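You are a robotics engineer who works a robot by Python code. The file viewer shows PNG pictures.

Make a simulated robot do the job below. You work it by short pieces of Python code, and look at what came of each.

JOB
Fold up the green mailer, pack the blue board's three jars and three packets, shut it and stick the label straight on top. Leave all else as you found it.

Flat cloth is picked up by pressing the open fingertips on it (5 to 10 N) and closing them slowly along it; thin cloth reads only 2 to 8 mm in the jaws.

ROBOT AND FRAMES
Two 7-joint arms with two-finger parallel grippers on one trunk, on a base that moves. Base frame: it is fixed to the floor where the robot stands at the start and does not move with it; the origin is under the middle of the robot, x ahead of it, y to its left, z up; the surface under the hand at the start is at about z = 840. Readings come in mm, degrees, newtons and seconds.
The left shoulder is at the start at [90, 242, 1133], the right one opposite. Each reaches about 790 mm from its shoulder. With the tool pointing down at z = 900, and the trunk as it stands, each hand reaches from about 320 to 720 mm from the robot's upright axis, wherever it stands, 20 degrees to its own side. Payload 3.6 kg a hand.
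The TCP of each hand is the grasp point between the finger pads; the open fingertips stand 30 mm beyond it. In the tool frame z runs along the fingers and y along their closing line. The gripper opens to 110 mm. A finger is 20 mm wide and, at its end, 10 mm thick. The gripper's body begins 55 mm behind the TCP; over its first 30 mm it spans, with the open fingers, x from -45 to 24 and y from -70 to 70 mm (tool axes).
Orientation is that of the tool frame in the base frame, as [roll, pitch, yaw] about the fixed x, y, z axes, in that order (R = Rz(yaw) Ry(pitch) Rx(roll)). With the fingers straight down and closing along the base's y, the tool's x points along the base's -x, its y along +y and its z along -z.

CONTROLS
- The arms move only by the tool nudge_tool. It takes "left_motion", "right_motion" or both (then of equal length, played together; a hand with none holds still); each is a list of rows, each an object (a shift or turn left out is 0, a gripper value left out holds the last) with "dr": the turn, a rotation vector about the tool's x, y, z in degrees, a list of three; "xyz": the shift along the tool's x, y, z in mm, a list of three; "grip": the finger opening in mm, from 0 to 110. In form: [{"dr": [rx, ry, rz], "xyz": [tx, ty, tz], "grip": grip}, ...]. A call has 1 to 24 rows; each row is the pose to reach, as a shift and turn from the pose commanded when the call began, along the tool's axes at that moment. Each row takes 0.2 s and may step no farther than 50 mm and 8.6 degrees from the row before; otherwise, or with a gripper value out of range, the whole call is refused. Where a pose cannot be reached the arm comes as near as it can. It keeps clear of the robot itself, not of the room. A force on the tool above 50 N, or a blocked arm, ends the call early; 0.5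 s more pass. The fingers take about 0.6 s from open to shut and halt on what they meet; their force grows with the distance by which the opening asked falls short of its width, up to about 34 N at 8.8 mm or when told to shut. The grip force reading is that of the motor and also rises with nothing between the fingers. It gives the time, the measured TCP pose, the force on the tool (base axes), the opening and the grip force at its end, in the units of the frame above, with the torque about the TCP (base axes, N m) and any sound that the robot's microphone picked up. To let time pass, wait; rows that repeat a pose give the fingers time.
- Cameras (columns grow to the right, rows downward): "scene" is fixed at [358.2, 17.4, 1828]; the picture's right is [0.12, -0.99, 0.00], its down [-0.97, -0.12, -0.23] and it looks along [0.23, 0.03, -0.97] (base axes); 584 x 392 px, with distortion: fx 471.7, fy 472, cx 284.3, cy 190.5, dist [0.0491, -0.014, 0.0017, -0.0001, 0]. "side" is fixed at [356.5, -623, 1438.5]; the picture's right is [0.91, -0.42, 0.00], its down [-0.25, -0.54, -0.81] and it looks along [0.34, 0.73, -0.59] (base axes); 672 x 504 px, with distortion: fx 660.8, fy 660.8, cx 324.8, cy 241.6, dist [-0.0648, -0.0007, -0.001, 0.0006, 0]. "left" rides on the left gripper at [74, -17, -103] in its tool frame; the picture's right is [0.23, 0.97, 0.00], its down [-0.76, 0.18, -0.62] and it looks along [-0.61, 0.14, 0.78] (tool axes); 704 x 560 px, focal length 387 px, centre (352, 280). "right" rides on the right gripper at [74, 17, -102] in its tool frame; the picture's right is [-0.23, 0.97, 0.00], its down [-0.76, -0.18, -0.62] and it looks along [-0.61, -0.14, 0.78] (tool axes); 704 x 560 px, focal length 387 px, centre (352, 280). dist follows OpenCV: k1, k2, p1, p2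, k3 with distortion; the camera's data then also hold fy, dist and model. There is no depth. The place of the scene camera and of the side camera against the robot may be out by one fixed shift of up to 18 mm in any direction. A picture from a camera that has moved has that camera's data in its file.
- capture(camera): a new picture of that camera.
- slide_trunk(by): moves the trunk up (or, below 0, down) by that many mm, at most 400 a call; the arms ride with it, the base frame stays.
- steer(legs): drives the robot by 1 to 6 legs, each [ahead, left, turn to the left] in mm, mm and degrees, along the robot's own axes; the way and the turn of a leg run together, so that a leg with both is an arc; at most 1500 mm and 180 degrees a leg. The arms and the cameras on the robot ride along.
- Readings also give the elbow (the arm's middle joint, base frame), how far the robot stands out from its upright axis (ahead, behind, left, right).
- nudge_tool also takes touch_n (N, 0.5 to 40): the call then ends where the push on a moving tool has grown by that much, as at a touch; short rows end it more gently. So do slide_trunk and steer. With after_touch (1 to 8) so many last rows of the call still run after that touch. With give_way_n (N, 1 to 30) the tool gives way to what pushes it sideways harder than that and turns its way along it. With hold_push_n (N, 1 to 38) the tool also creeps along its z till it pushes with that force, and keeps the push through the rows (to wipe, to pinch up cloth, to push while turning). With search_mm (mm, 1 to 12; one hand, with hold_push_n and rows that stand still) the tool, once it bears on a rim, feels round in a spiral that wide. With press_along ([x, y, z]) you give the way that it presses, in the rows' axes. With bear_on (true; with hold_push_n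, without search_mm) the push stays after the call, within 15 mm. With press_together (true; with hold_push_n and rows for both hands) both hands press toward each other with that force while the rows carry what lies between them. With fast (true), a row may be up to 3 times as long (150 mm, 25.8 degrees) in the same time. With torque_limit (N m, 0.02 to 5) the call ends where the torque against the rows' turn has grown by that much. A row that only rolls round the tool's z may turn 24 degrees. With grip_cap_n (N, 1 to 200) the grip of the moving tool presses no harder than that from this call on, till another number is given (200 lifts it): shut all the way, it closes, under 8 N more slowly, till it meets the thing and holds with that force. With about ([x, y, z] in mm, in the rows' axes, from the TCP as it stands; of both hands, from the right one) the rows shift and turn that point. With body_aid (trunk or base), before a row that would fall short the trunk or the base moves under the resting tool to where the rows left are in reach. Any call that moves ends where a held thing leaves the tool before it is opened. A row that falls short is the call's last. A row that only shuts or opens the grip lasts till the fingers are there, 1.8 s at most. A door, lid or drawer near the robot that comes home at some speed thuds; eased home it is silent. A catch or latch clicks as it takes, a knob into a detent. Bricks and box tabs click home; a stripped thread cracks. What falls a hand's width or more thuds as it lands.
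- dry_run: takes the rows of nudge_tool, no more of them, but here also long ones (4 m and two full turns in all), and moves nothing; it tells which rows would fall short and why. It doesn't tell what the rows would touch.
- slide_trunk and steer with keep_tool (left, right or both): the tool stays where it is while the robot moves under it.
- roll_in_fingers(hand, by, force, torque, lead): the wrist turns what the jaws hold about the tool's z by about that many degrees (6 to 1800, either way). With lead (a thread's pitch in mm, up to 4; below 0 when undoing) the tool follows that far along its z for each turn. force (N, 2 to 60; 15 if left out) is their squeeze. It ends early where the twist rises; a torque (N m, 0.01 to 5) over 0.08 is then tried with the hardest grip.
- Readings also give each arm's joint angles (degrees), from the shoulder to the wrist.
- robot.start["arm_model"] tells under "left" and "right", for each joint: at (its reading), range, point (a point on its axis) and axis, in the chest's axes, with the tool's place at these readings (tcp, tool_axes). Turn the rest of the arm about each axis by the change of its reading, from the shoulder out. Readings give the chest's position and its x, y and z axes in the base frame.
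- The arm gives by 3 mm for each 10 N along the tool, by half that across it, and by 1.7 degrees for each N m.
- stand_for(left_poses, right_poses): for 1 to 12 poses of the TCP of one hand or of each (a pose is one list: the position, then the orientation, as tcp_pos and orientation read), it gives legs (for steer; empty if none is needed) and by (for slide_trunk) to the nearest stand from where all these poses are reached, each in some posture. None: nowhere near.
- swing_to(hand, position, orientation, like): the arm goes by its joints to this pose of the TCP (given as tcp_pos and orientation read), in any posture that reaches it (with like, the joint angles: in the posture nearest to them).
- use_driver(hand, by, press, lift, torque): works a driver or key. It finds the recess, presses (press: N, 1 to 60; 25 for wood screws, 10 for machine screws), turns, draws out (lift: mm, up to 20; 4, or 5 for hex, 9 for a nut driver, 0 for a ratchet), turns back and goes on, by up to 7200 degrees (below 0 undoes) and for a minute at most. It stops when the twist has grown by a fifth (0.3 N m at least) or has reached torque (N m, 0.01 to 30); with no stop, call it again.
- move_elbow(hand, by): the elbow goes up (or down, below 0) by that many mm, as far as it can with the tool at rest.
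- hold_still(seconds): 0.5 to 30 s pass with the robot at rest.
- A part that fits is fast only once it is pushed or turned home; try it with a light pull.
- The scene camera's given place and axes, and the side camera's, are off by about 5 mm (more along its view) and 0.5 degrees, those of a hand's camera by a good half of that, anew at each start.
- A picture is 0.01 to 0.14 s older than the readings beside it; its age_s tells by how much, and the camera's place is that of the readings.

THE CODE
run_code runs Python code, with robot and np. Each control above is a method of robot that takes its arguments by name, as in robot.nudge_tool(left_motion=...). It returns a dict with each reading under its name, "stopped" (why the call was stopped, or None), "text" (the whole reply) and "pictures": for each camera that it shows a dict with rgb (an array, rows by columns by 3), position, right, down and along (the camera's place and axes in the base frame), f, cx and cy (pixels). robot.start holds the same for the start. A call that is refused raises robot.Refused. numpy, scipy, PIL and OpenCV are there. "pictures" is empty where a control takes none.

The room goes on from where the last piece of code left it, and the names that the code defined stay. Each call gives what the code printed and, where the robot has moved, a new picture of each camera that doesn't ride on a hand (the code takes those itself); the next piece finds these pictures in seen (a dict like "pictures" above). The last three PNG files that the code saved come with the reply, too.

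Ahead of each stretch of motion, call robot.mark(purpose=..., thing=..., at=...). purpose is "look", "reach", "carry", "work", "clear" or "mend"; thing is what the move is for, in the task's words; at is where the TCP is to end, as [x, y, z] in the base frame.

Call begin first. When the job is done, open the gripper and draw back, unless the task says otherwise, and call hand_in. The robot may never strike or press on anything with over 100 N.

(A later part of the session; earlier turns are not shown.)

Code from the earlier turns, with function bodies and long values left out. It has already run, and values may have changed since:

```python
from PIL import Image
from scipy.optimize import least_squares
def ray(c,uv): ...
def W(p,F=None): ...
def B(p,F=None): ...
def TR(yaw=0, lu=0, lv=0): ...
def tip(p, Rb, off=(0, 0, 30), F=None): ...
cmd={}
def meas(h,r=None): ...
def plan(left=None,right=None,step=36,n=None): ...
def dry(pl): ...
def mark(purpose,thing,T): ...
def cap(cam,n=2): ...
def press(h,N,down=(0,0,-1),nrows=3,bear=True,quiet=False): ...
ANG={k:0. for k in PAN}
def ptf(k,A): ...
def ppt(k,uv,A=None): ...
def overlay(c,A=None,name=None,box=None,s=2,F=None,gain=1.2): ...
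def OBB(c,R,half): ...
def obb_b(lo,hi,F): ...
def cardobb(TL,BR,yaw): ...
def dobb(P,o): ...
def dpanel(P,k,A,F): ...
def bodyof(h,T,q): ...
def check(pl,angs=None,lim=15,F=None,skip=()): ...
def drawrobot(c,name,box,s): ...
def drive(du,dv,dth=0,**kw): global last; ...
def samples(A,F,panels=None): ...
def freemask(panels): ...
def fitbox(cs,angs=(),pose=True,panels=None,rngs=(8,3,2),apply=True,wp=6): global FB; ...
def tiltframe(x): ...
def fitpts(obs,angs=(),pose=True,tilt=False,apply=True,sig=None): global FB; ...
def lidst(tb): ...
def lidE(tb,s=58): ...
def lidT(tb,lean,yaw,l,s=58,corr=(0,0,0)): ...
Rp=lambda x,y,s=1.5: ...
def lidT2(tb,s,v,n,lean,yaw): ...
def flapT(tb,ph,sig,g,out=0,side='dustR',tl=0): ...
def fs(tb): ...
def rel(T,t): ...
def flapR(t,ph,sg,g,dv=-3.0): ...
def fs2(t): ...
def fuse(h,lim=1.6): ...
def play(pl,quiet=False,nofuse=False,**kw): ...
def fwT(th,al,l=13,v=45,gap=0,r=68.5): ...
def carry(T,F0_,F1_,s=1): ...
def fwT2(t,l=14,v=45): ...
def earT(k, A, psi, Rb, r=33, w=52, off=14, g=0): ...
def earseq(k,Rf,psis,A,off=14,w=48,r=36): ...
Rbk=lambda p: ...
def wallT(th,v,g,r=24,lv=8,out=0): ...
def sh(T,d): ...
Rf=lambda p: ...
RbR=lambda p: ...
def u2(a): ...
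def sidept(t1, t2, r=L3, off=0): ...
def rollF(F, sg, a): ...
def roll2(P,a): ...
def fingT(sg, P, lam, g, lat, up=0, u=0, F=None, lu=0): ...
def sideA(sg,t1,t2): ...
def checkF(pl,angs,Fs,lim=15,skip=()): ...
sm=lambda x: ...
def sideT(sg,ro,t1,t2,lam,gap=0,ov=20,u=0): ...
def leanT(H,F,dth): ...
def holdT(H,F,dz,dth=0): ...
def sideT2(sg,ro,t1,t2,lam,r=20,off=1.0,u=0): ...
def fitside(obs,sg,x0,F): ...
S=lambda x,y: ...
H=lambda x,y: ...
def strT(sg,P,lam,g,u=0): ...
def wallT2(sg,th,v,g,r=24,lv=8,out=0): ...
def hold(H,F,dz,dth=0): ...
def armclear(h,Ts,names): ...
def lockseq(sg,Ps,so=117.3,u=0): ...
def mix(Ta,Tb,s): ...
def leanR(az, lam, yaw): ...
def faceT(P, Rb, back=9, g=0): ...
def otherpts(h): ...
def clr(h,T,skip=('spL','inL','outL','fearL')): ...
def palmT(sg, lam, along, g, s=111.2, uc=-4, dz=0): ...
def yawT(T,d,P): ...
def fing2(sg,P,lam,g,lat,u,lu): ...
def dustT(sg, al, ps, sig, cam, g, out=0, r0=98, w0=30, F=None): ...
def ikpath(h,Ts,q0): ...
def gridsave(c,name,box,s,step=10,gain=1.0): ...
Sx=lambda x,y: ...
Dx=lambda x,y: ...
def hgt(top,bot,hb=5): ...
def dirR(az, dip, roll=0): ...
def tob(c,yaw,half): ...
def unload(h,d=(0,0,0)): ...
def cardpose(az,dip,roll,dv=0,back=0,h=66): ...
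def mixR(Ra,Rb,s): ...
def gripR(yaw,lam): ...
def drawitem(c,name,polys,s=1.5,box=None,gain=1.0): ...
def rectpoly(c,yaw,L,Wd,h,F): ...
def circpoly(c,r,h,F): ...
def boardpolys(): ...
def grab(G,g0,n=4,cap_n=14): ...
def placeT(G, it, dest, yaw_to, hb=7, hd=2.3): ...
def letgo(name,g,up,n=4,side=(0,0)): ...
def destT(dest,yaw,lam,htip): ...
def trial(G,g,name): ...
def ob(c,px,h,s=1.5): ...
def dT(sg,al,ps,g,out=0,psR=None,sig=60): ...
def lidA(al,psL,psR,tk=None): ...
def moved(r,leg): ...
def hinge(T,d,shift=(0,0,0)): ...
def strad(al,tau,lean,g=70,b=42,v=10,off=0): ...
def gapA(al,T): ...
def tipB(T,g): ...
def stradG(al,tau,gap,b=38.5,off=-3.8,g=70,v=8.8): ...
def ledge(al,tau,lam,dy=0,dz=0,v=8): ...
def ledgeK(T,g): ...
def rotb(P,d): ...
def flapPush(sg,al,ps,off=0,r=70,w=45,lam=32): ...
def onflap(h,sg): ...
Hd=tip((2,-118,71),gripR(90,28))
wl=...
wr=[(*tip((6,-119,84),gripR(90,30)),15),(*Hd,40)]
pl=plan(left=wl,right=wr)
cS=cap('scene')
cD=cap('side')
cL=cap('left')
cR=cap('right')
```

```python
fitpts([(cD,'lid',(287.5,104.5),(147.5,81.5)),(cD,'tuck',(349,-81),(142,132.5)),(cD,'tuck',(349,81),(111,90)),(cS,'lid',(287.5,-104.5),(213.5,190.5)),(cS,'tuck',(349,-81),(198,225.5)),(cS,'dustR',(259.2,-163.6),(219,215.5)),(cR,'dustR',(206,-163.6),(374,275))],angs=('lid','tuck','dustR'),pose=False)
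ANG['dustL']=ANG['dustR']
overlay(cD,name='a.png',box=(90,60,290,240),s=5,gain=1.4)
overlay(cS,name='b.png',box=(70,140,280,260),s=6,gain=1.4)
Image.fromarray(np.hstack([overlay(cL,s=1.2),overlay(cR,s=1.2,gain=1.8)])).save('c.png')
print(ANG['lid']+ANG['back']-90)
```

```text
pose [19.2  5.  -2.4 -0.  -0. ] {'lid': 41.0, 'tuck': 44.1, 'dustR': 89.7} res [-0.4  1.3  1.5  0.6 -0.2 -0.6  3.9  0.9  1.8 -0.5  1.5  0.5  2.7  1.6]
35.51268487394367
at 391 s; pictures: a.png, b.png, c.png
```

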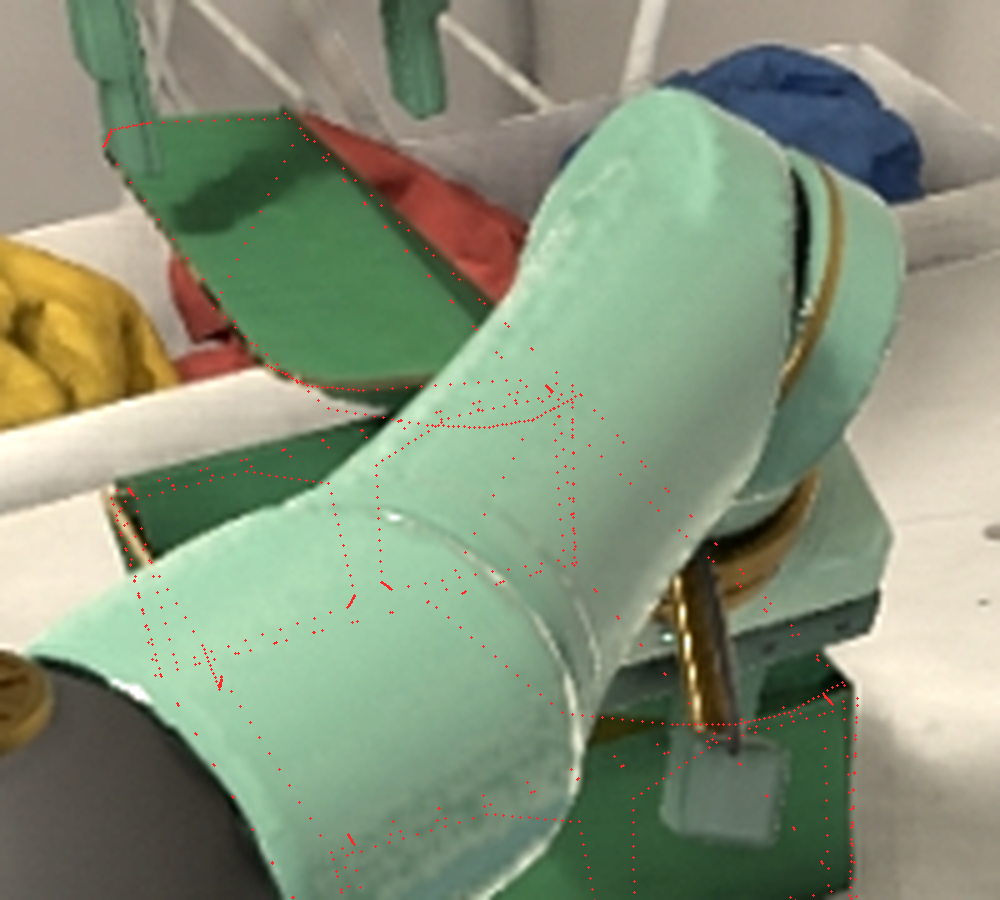

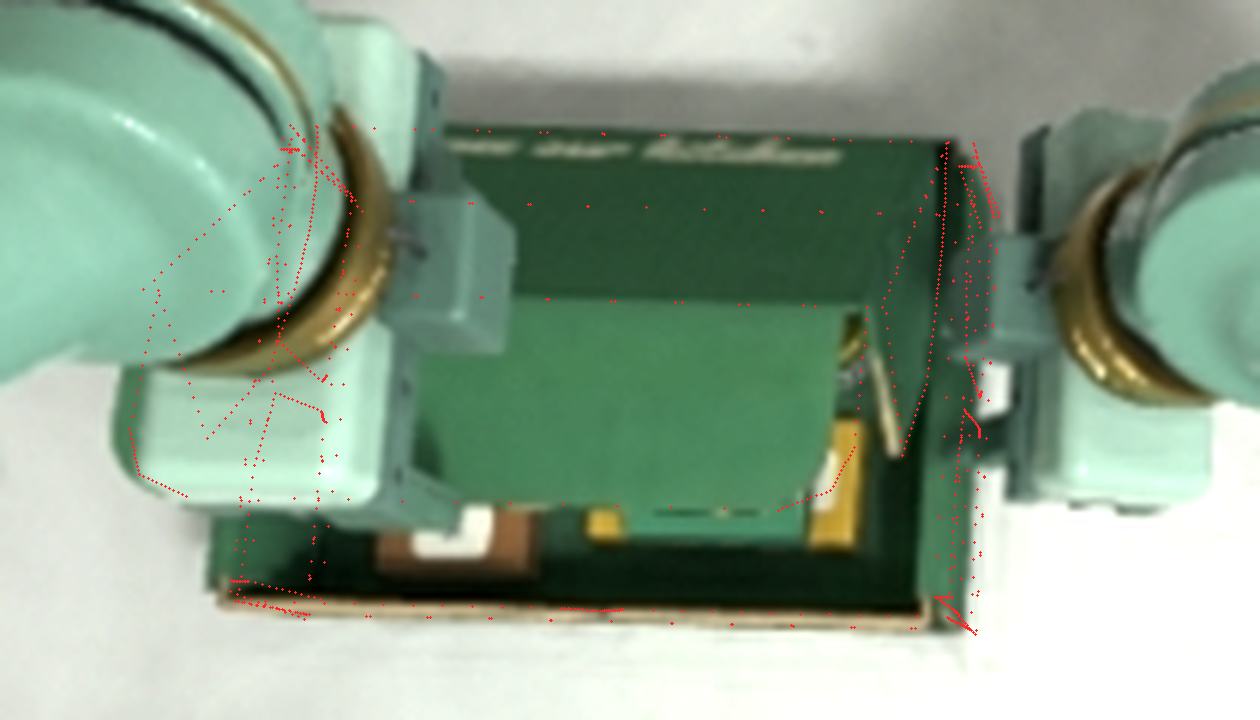

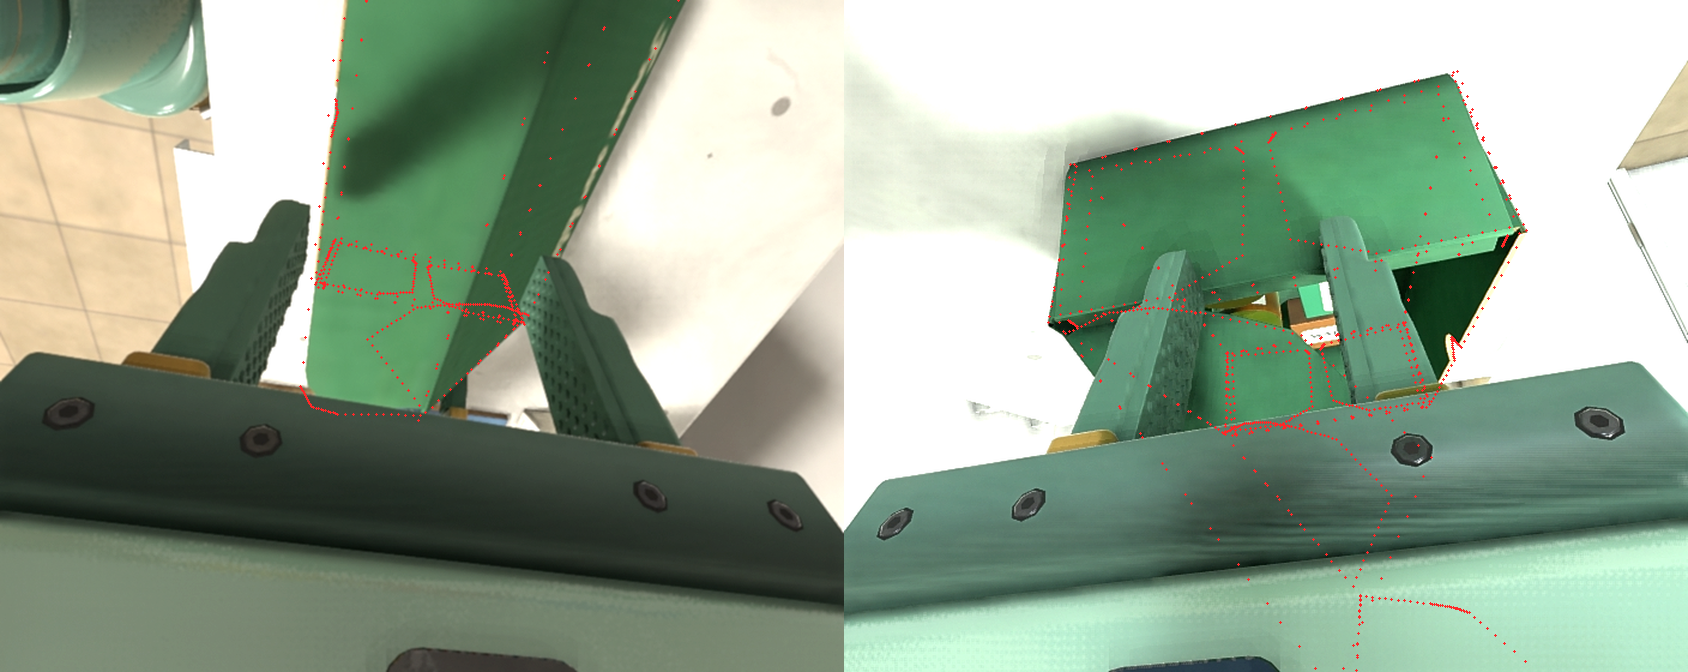

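```python
fuse('left');print(B(cmd['left'][0]+cmd['left'][1][:,2]*30))
keys=[(35.5,44,0,44,6),(36,45,0,44,0),(41,54,2,43.5,-1),(46,66,5,42.5,-2.5),(50,80,8,41.5,-3.3),(52,92,11,40.5,-3.6),(54,102,14,39.5,-3.8)]
wl=[strad(al,ta,l,70,b,9,off) for al,ta,l,b,off in keys]
for k,T in zip(keys,wl):
    A0=dict(ANG);ANG.update(lid=90+k[0]-ANG['back'],tuck=k[1]);print(k,tipB(T,70),gapA(k[0],T),ppt('tuck',(349,0)).round(1));ANG.update(A0)
pl=plan(left=wl[:5],step=16);print(len(pl['left']))
check({'left':wl},[lidA(k[0],88,88,k[1]) for k in keys]);dry({'left':wl})
```

```text
[-27.9   8.4 218.3]
(35.5, 44, 0, 44, 6) (array([-46.1,   9. , 203.8]), 'b', np.float64(44.0), 'off', np.float64(7.3)) (np.float64(31.3), np.float64(142.4)) [-64.9   0.  198.6]
(36, 45, 0, 44, 0) (array([-48.6,   9. , 195.8]), 'b', np.float64(44.0), 'off', np.float64(1.1)) (np.float64(25.9), np.float64(137.1)) [-66.2   0.  196.3]
(41, 54, 2, 43.5, -1) (array([-58.7,   9. , 175.2]), 'b', np.float64(43.5), 'off', np.float64(-1.0)) (np.float64(18.1), np.float64(127.2)) [-76.7   0.  173.4]
(46, 66, 5, 42.5, -2.5) (array([-63.5,   9. , 152.9]), 'b', np.float64(42.5), 'off', np.float64(-2.5)) (np.float64(12.3), np.float64(115.7)) [-81.6   0.  147. ]
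(50, 80, 8, 41.5, -3.3) (array([-61.8,   9. , 134.2]), 'b', np.float64(41.5), 'off', np.float64(-3.3)) (np.float64(9.6), np.float64(103.8)) [-78.5   0.  123. ]
(52, 92, 11, 40.5, -3.6) (array([-56.5,   9. , 124.4]), 'b', np.float64(40.5), 'off', np.float64(-3.6)) (np.float64(11.2), np.float64(95.8)) [-70.7   0.  108.8]
(54, 102, 14, 39.5, -3.8) (array([-51.3,   9. , 117.4]), 'b', np.float64(39.5), 'off', np.float64(-3.8)) (np.float64(14.3), np.float64(89.7)) [-62.7   0.   98.3]
7
CHECK n=7: left/f-/tuck -1@2; right/f+/fearR 1@0; right/f+/outR -0@0; right/f+/spR 0@0; right/f+/inR 0@0; right/f-/bearR -0@0; right/f-/dustR 2@2; right/f-/outR 0@0; right/f-/spR 1@0; right/f-/inR 0@0; right/body/lid 13@1; right/body/tuck 14@0; right/body/dustR 13@0; right/f+/dustR 1@6; left/f+/lid 11@4 {'left': [120, 13, -105, 87, 123, -90, 6]}
DRY: every row is in reach
at 391 s; pictures: scene, side
```

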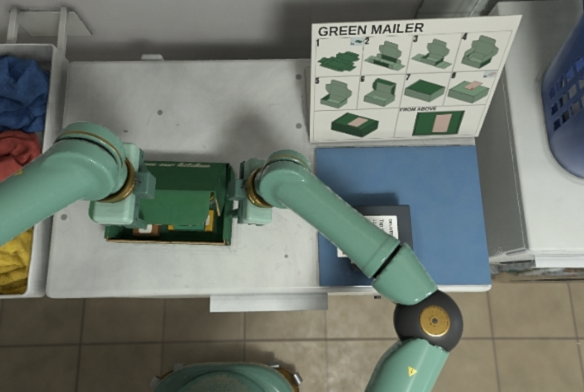

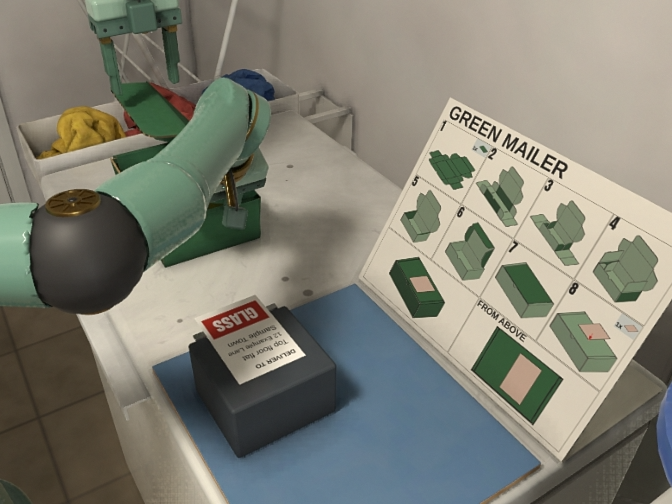

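```python
pl=plan(left=wl[:5],step=14)
mark('work','fold the tuck flap in and lower the lid',wl[-1])
play(pl)
cS=cap('scene');cD=cap('side');cL=cap('left');cR=cap('right')
ANG.update(lidA(50,89,89,80))
overlay(cD,name='a.png',box=(90,60,290,240),s=5,gain=1.4)
Image.fromarray(np.hstack([overlay(cL,s=1.2),overlay(cR,s=1.2,gain=1.6)])).save('c.png')
print(tipB((*meas('left'),70),70))
```

```text
t 393.0 stopped: None
   left tip [-29.3   8.6 142.2] z [0.14, -0.0, -0.99] F [-3.3 -1.4  1.4] w 69.7 gf 1.1 q [121, 11, -104, 82, 133, -96, 4] dcmd [-2.  -0.4  3.1]
   right tip [   2.5 -116.6   65. ] z [0.0, 0.49, -0.87] F [ 2.4 -1.5 20. ] w 39.7 gf 0.1 q [101, 37, -95, 84, 132, -75, -25] dcmd [ 0.  -1.5  5.2]
   >> left joints allow a turn about the tool's z of: [210.0, -200.0] | stops so far: 1, the hardest at 76 N
(array([-64. ,   8.5, 137.4]), 'b', np.float64(41.1), 'off', np.float64(0.6))
at 393 s; pictures: scene, side, a.png, c.png
```

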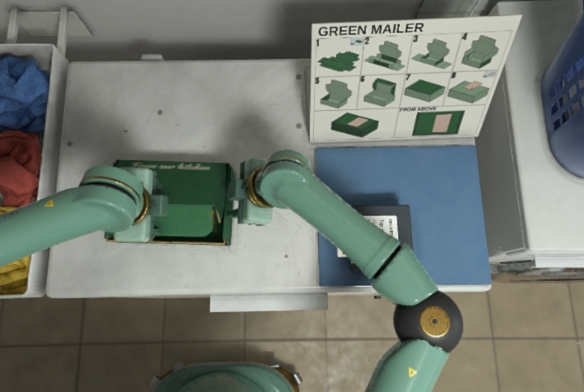

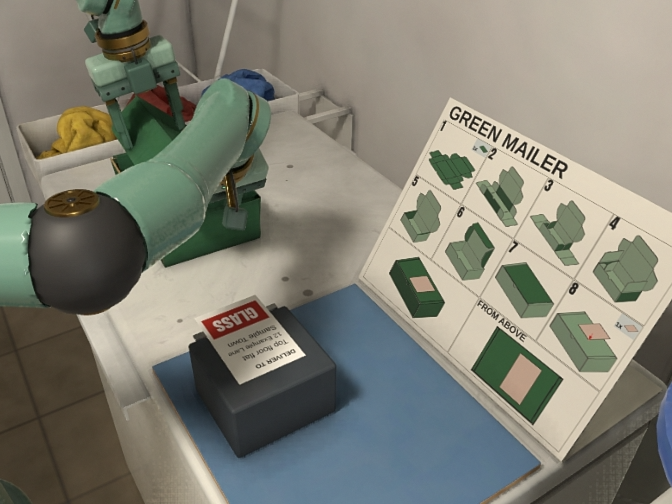

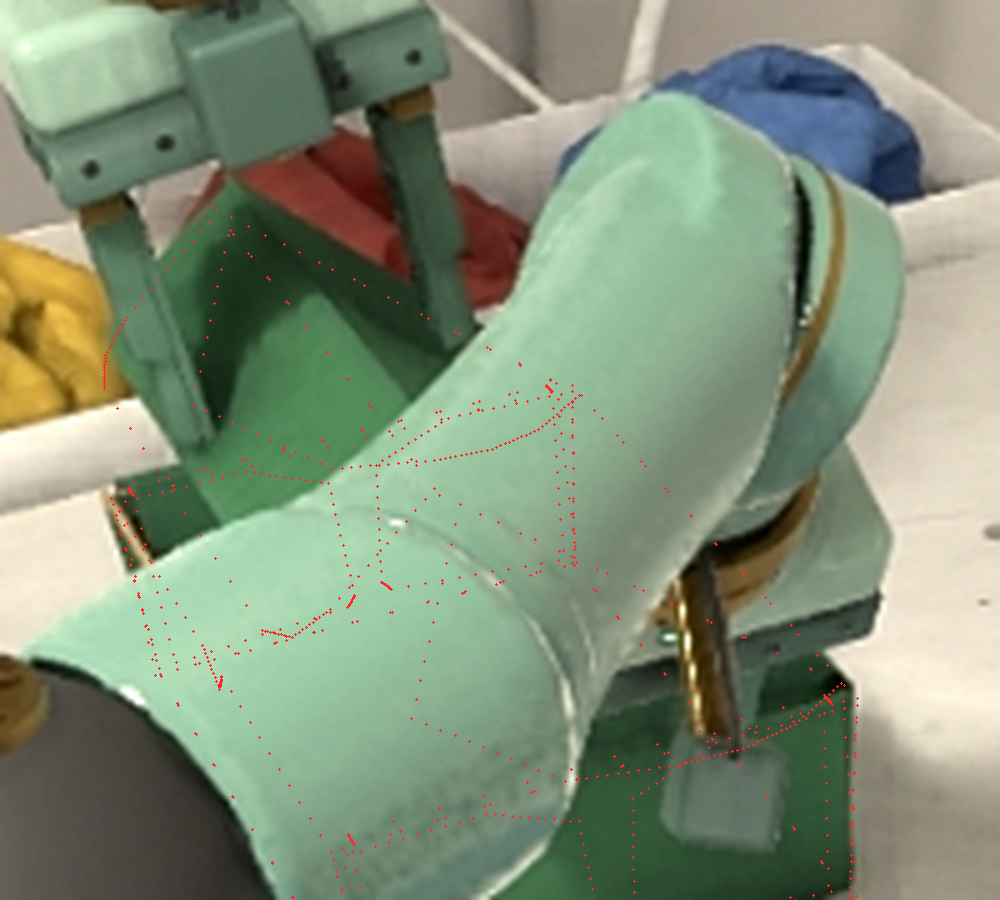

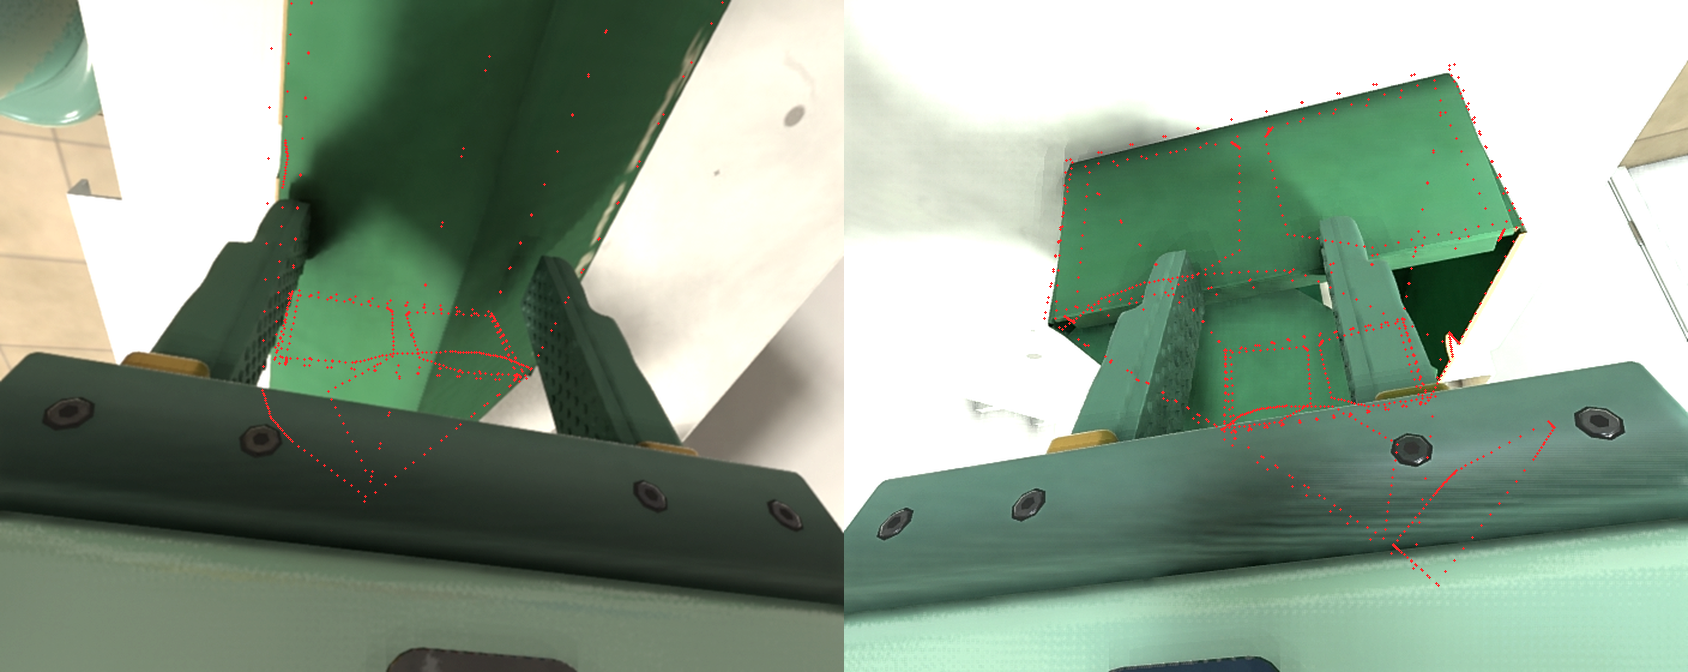

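```python
gridsave(cL,'a.png',(180,0,520,360),3,20,2.0)
gridsave(cS,'b.png',(90,140,280,260),6,10,1.5)
gridsave(cD,'c.png',(100,70,200,180),8,10,1.5)
ANG.update(lidA(47,89,89,82))
fitbox([cS,cD,cL],angs=('lid','tuck'),pose=False,panels=['lid','tuck'],apply=False)
```

```text
fit [0, 14, 8] d [-0.  0. -0.] centre [19.2  5. ] yaw -2.4 {'lid': np.float64(51.6), 'tuck': np.float64(80.3)} rms 0.57
at 393 s; pictures: a.png, b.png, c.png
```

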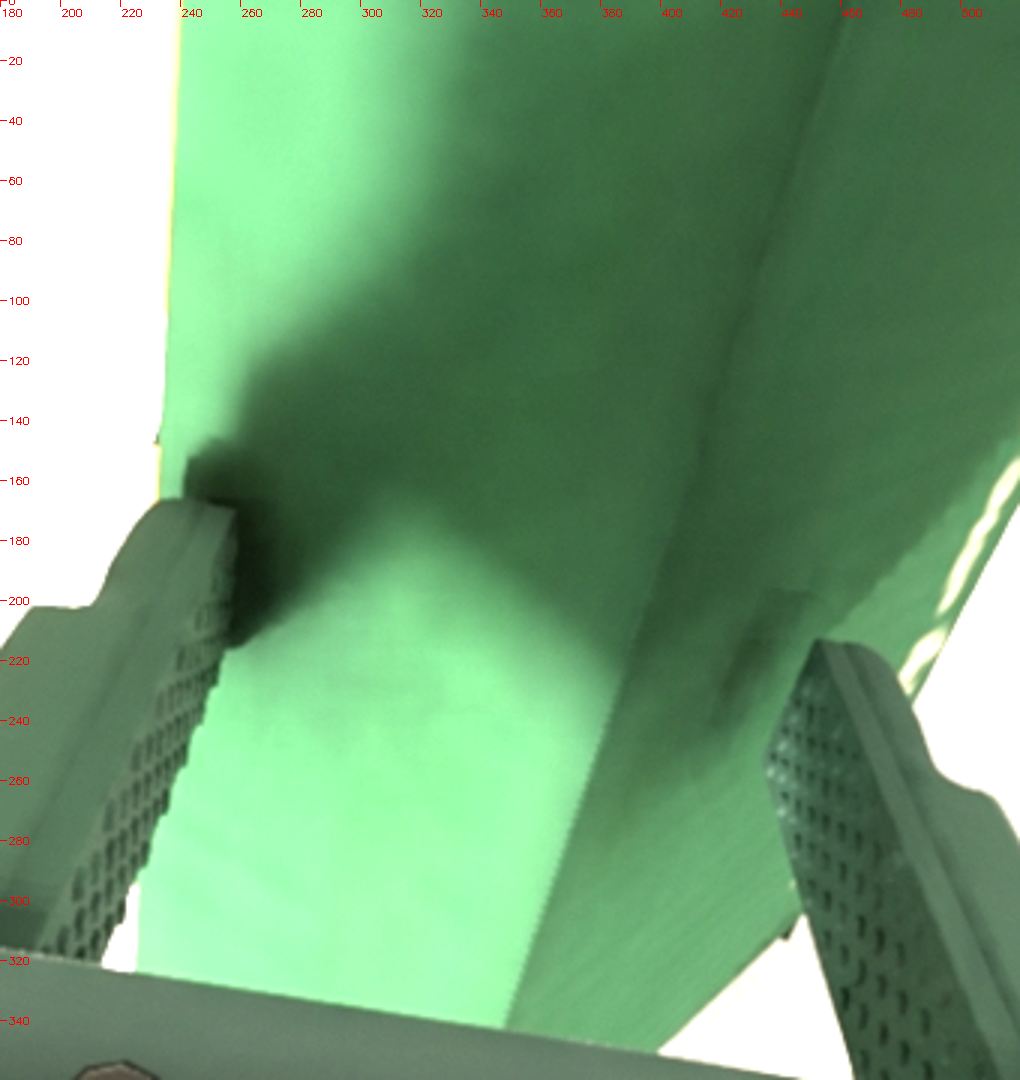

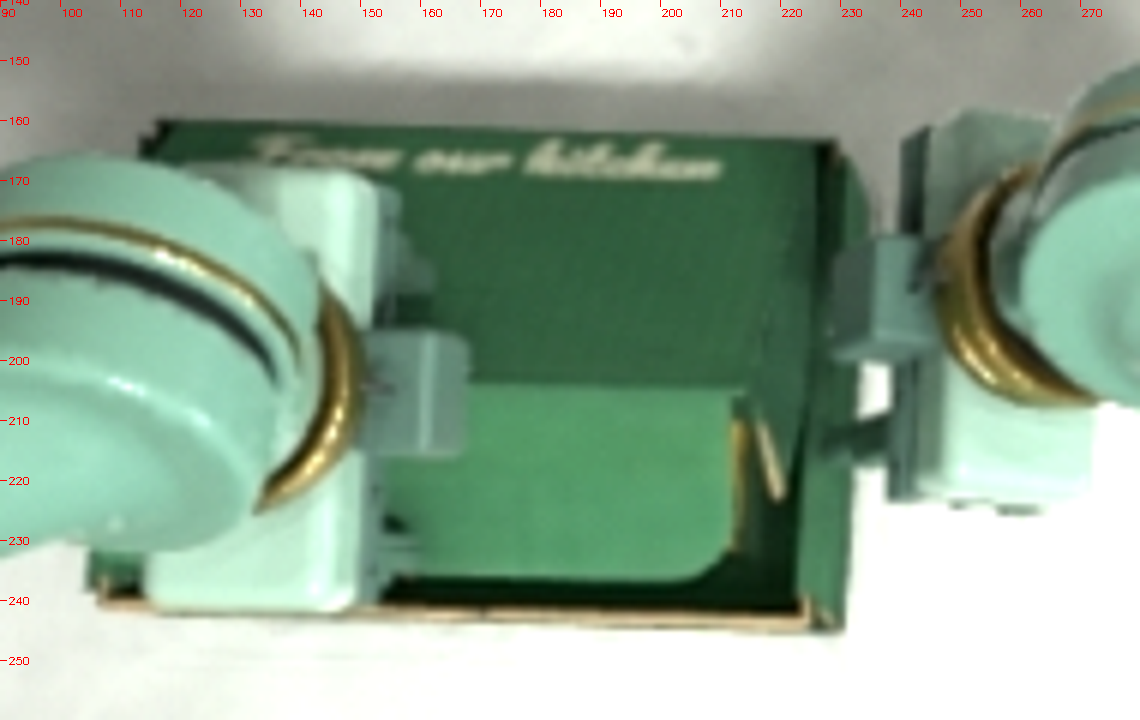

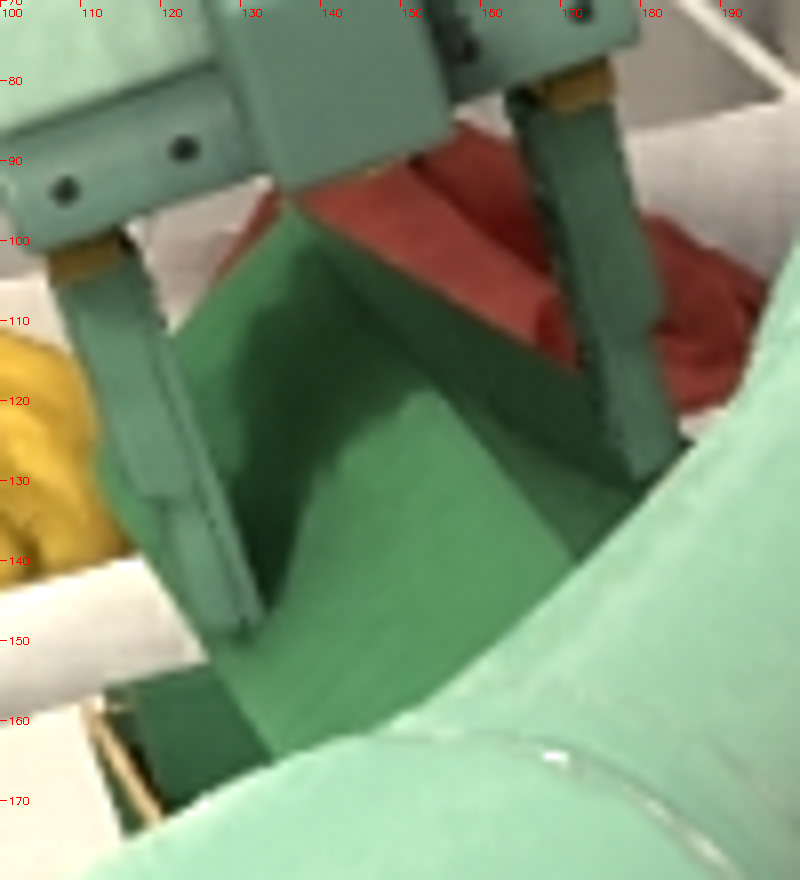

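```python
ANG.update(lid=51.8,tuck=80.5)
print(tipB((*meas('left'),70),70),tipB((*cmd['left'],70),70),gapA(46.3,(*meas('left'),70)))
keys=[(48,88,10,48,-3.6),(50.5,96,12,47.5,-3.8),(54,102,15,47,-4)]
wl=[strad(al,ta,l,70,b,9,off) for al,ta,l,b,off in keys]
for k,T in zip(keys,wl):
    A0=dict(ANG);ANG.update(lid=90+k[0]-ANG['back'],tuck=k[1]);print(k,tipB(T,70),gapA(k[0],T),ppt('tuck',(349,0)).round(1));ANG.update(A0)
for al,ta,l in[(60,102,18),(66,101,20),(70,100,21),(72,100,22)]:
    T=strad(al,ta,l,70,47,9,-4);A0=dict(ANG);ANG.update(lid=90+al-ANG['back'],tuck=ta);print((al,ta,l),tipB(T,70),gapA(al,T),ppt('tuck',(349,0)).round(1));ANG.update(A0)
check({'left':wl},[lidA(k[0],88,88,k[1]) for k in keys])
```

```text
(array([-64. ,   8.5, 137.4]), 'b', np.float64(50.3), 'off', np.float64(-3.6)) (array([-61.8,   9. , 134.2]), 'b', np.float64(50.5), 'off', np.float64(-7.5)) (np.float64(3.6), np.float64(107.9))
(48, 88, 10, 48, -3.6) (array([-59.7,   9. , 130.1]), 'b', np.float64(48.0), 'off', np.float64(-3.6)) (np.float64(5.9), np.float64(101.7)) [-70.8   0.  122.1]
(50.5, 96, 12, 47.5, -3.8) (array([-56.3,   9. , 120.5]), 'b', np.float64(47.5), 'off', np.float64(-3.8)) (np.float64(6.6), np.float64(94.4)) [-66.2   0.  110.3]
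(54, 102, 15, 47, -4) (array([-54.2,   9. , 110.4]), 'b', np.float64(47.0), 'off', np.float64(-4.0)) (np.float64(7.8), np.float64(88.9)) [-62.7   0.   98.3]
(60, 102, 18) (array([-57.8,   9. ,  96.2]), 'b', np.float64(47.0), 'off', np.float64(-4.0)) (np.float64(5.4), np.float64(86.2)) [-64.9   0.   83.2]
(66, 101, 20) (array([-60.7,   9. ,  81.7]), 'b', np.float64(47.0), 'off', np.float64(-4.0)) (np.float64(1.8), np.float64(83.4)) [-66.7   0.   68.2]
(70, 100, 21) (array([-62.1,   9. ,  72. ]), 'b', np.float64(47.0), 'off', np.float64(-4.0)) (np.float64(-1.1), np.float64(81.8)) [-67.3   0.   58.2]
(72, 100, 22) (array([-62.1,   9. ,  67. ]), 'b', np.float64(47.0), 'off', np.float64(-4.0)) (np.float64(-2.0), np.float64(81.0)) [-66.9   0.   53. ]
CHECK n=3: left/f+/lid 8@0; left/f-/tuck 1@1; right/f+/fearR 1@0; right/f+/dustR 1@2; right/f+/outR -0@0; right/f+/spR 1@0; right/f+/inR 0@0; right/f-/bearR -0@0; right/f-/dustR 2@0; right/f-/outR 0@0; right/f-/spR 1@0; right/f-/inR 0@0; right/body/lid 14@0; right/body/dustR 14@0 {'left': [120, 13, -106, 89, 120, -88, 8]}
at 393 s; pictures: none, as the robot has not moved
```

```python
keys=[(48.5,88,5,50,-7.3),(52,96,6,49,-7),(58,101,6,48,-6.8)]
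wl=[]
for al,ta,gp,b,off in keys:
    T,l=stradG(al,ta,gp,b,off,70,9);wl.append(T);print(al,ta,round(l,1),tipB(T,70)[0])
pl=plan(left=wl,step=16);print(len(pl['left']))
play(pl,nofuse=True)
cS=cap('scene');cD=cap('side');cL=cap('left');cR=cap('right')
ANG.update(lidA(58,89,89,101))
overlay(cD,name='a.png',box=(90,60,290,240),s=5,gain=1.4)
overlay(cS,name='b.png',box=(90,140,280,260),s=6,gain=1.5)
Image.fromarray(np.hstack([overlay(cL,s=1.2),overlay(cR,s=1.2,gain=1.6)])).save('c.png')
print(tipB((*meas('left'),70),70))
```

```text
48.5 88 12.2 [-58.9   9.  124.9]
52 96 14.2 [-55.6   9.  113.9]
58 101 17.5 [-55.3   9.   99.3]
5
t 394.4 stopped: None
   left tip [-23.1   9.8 113.2] z [0.3, 0.0, -0.95] F [-2.3 -1.   2.6] w 69.7 gf 0.8 q [120, 14, -107, 92, 116, -86, 10] dcmd [-1.1  0.8  3.4]
   right tip [   2.5 -116.4   65. ] z [0.0, 0.49, -0.87] F [ 1.6 -1.6 18.2] w 39.7 gf 0.1 q [101, 37, -95, 84, 132, -75, -25] dcmd [ 0.  -1.3  5.2]
   >> left joints allow a turn about the tool's z of: [190.0, -190.0] | stops so far: 1, the hardest at 76 N
(array([-56.6,   9.8, 102.8]), 'b', np.float64(45.2), 'off', np.float64(-4.4))
at 394 s; pictures: scene, side, a.png, b.png, c.png
```

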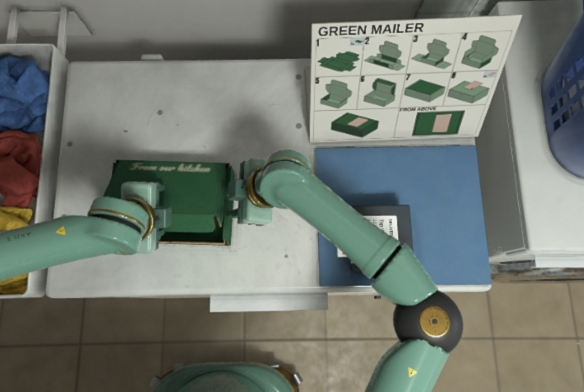

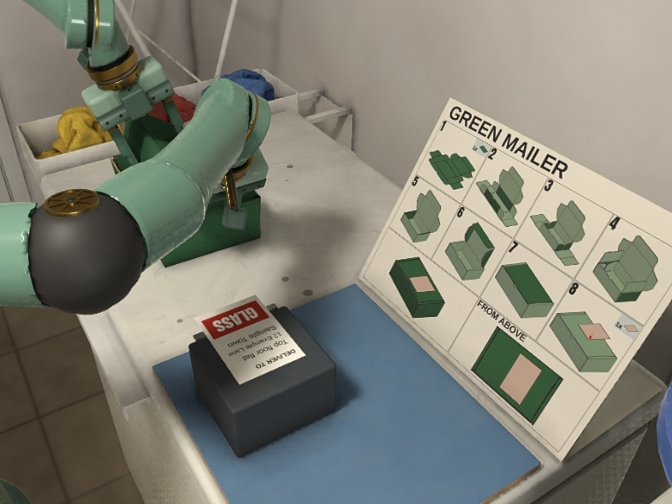

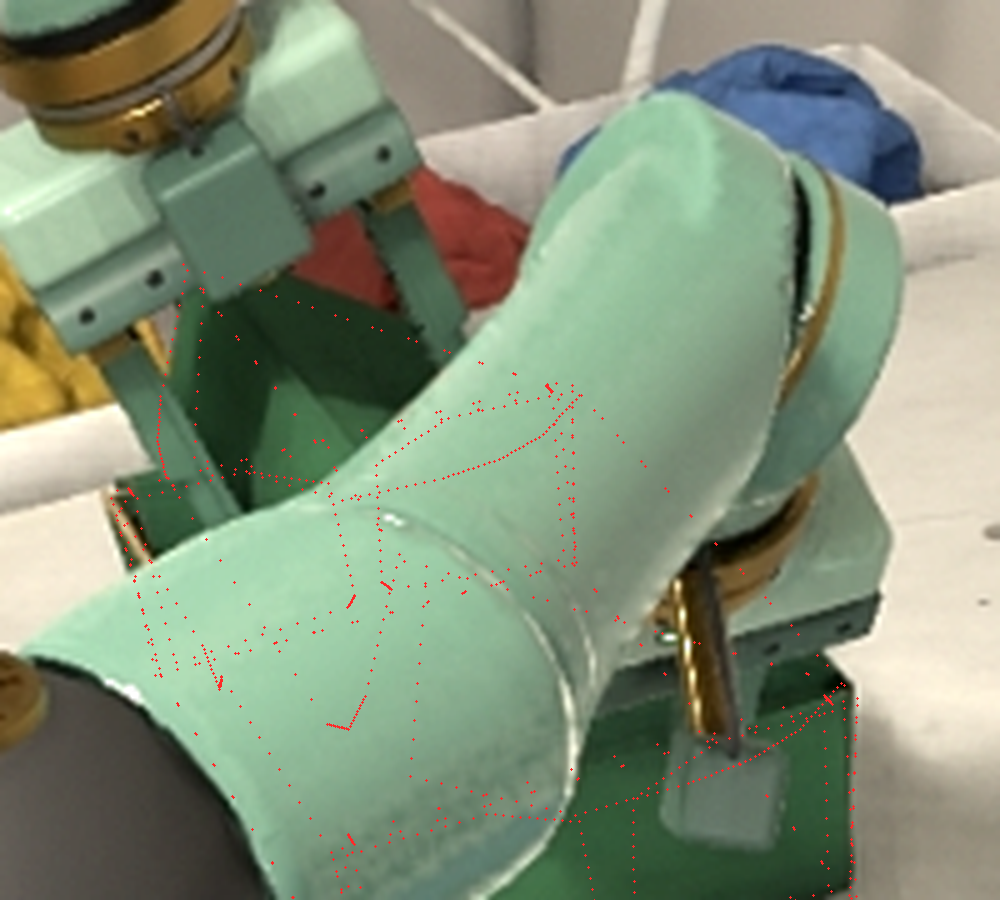

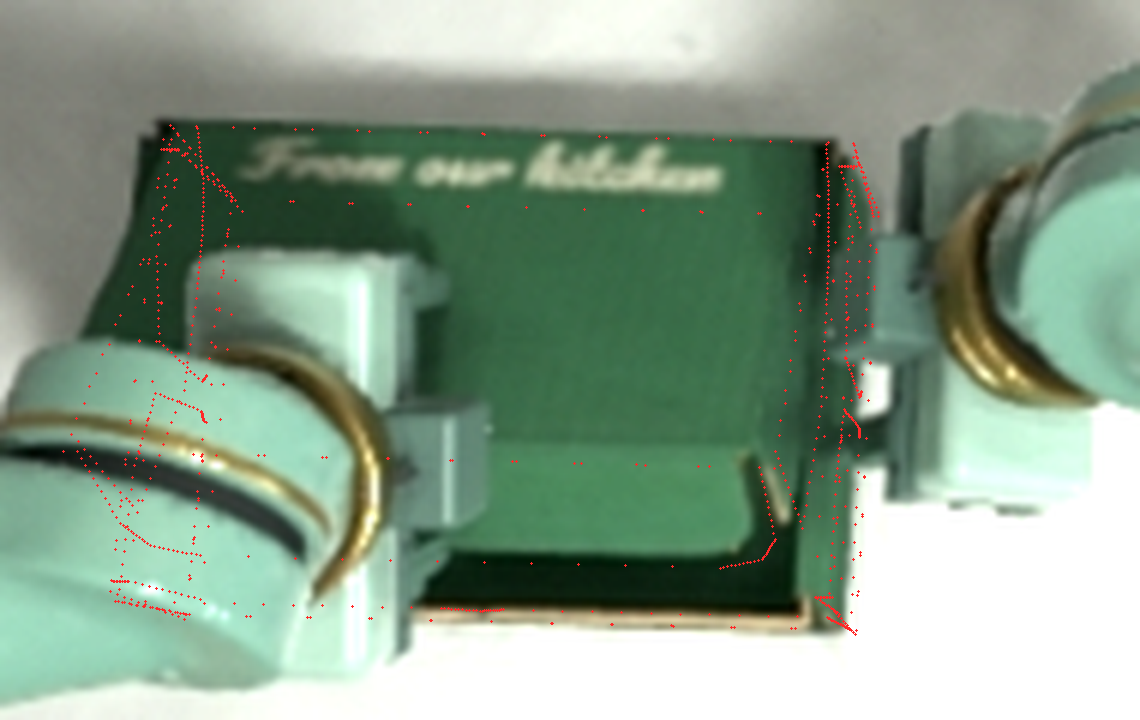

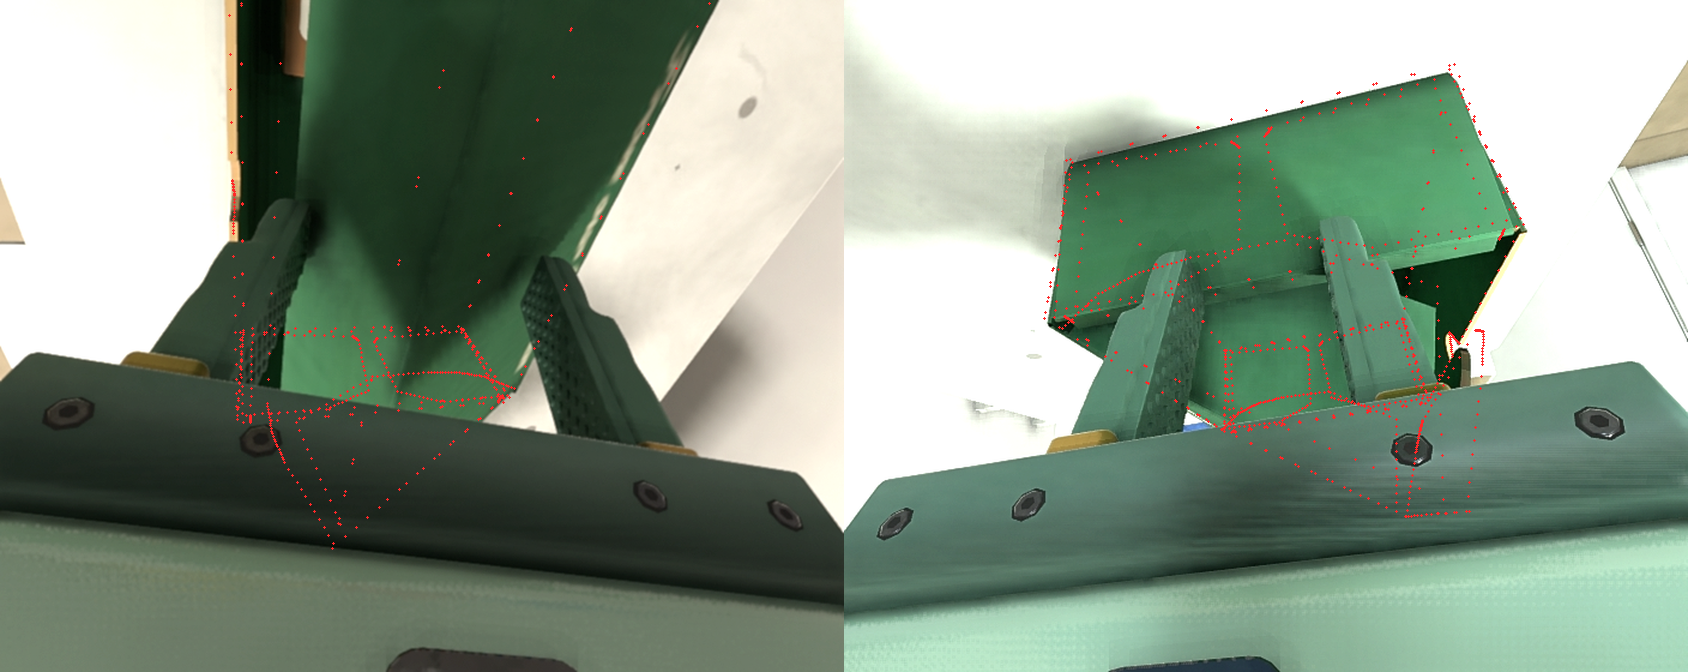

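```python
def fitlines(obs,angs,apply=True,extra=None):
    # obs: (camera, panel, uv_a, uv_b, [pixels on that edge])
    x0=np.array([ANG[k] for k in angs],float)
    def f(x):
        A=dict(ANG);A.update(dict(zip(angs,x)));r=[(x-x0)/np.array([3 if k=='back' else 30 for k in angs])]
        for c,k,a,b,pxs,zo in obs:
            R,t=ptf(k,A);Pa=W(R@np.array([a[0],a[1],zo])+t);Pb=W(R@np.array([b[0],b[1],zo])+t);C=np.array(c['position'])
            n=np.cross(Pa-C,Pb-C);n/=np.linalg.norm(n);d=np.linalg.norm((Pa+Pb)/2-C)
            r.append([n@ray(c,np.array(p,float))*d/np.hypot(1.0,.6*d/c['f']) for p in pxs])
        return np.concatenate(r)
    s=least_squares(f,x0);print({k:round(float(v),1) for k,v in zip(angs,s.x)},'res',s.fun[len(angs):].round(1))
    if apply: ANG.update(dict(zip(angs,map(float,s.x))))
gridsave(cL,'a.png',(170,0,520,360),3,20,2.6)
gridsave(cS,'b.png',(150,190,240,250),12,10,1.6)
gridsave(cR,'c.png',(400,170,600,340),5,10,1.6)
```

```text
at 394 s; pictures: a.png, b.png, c.png
```

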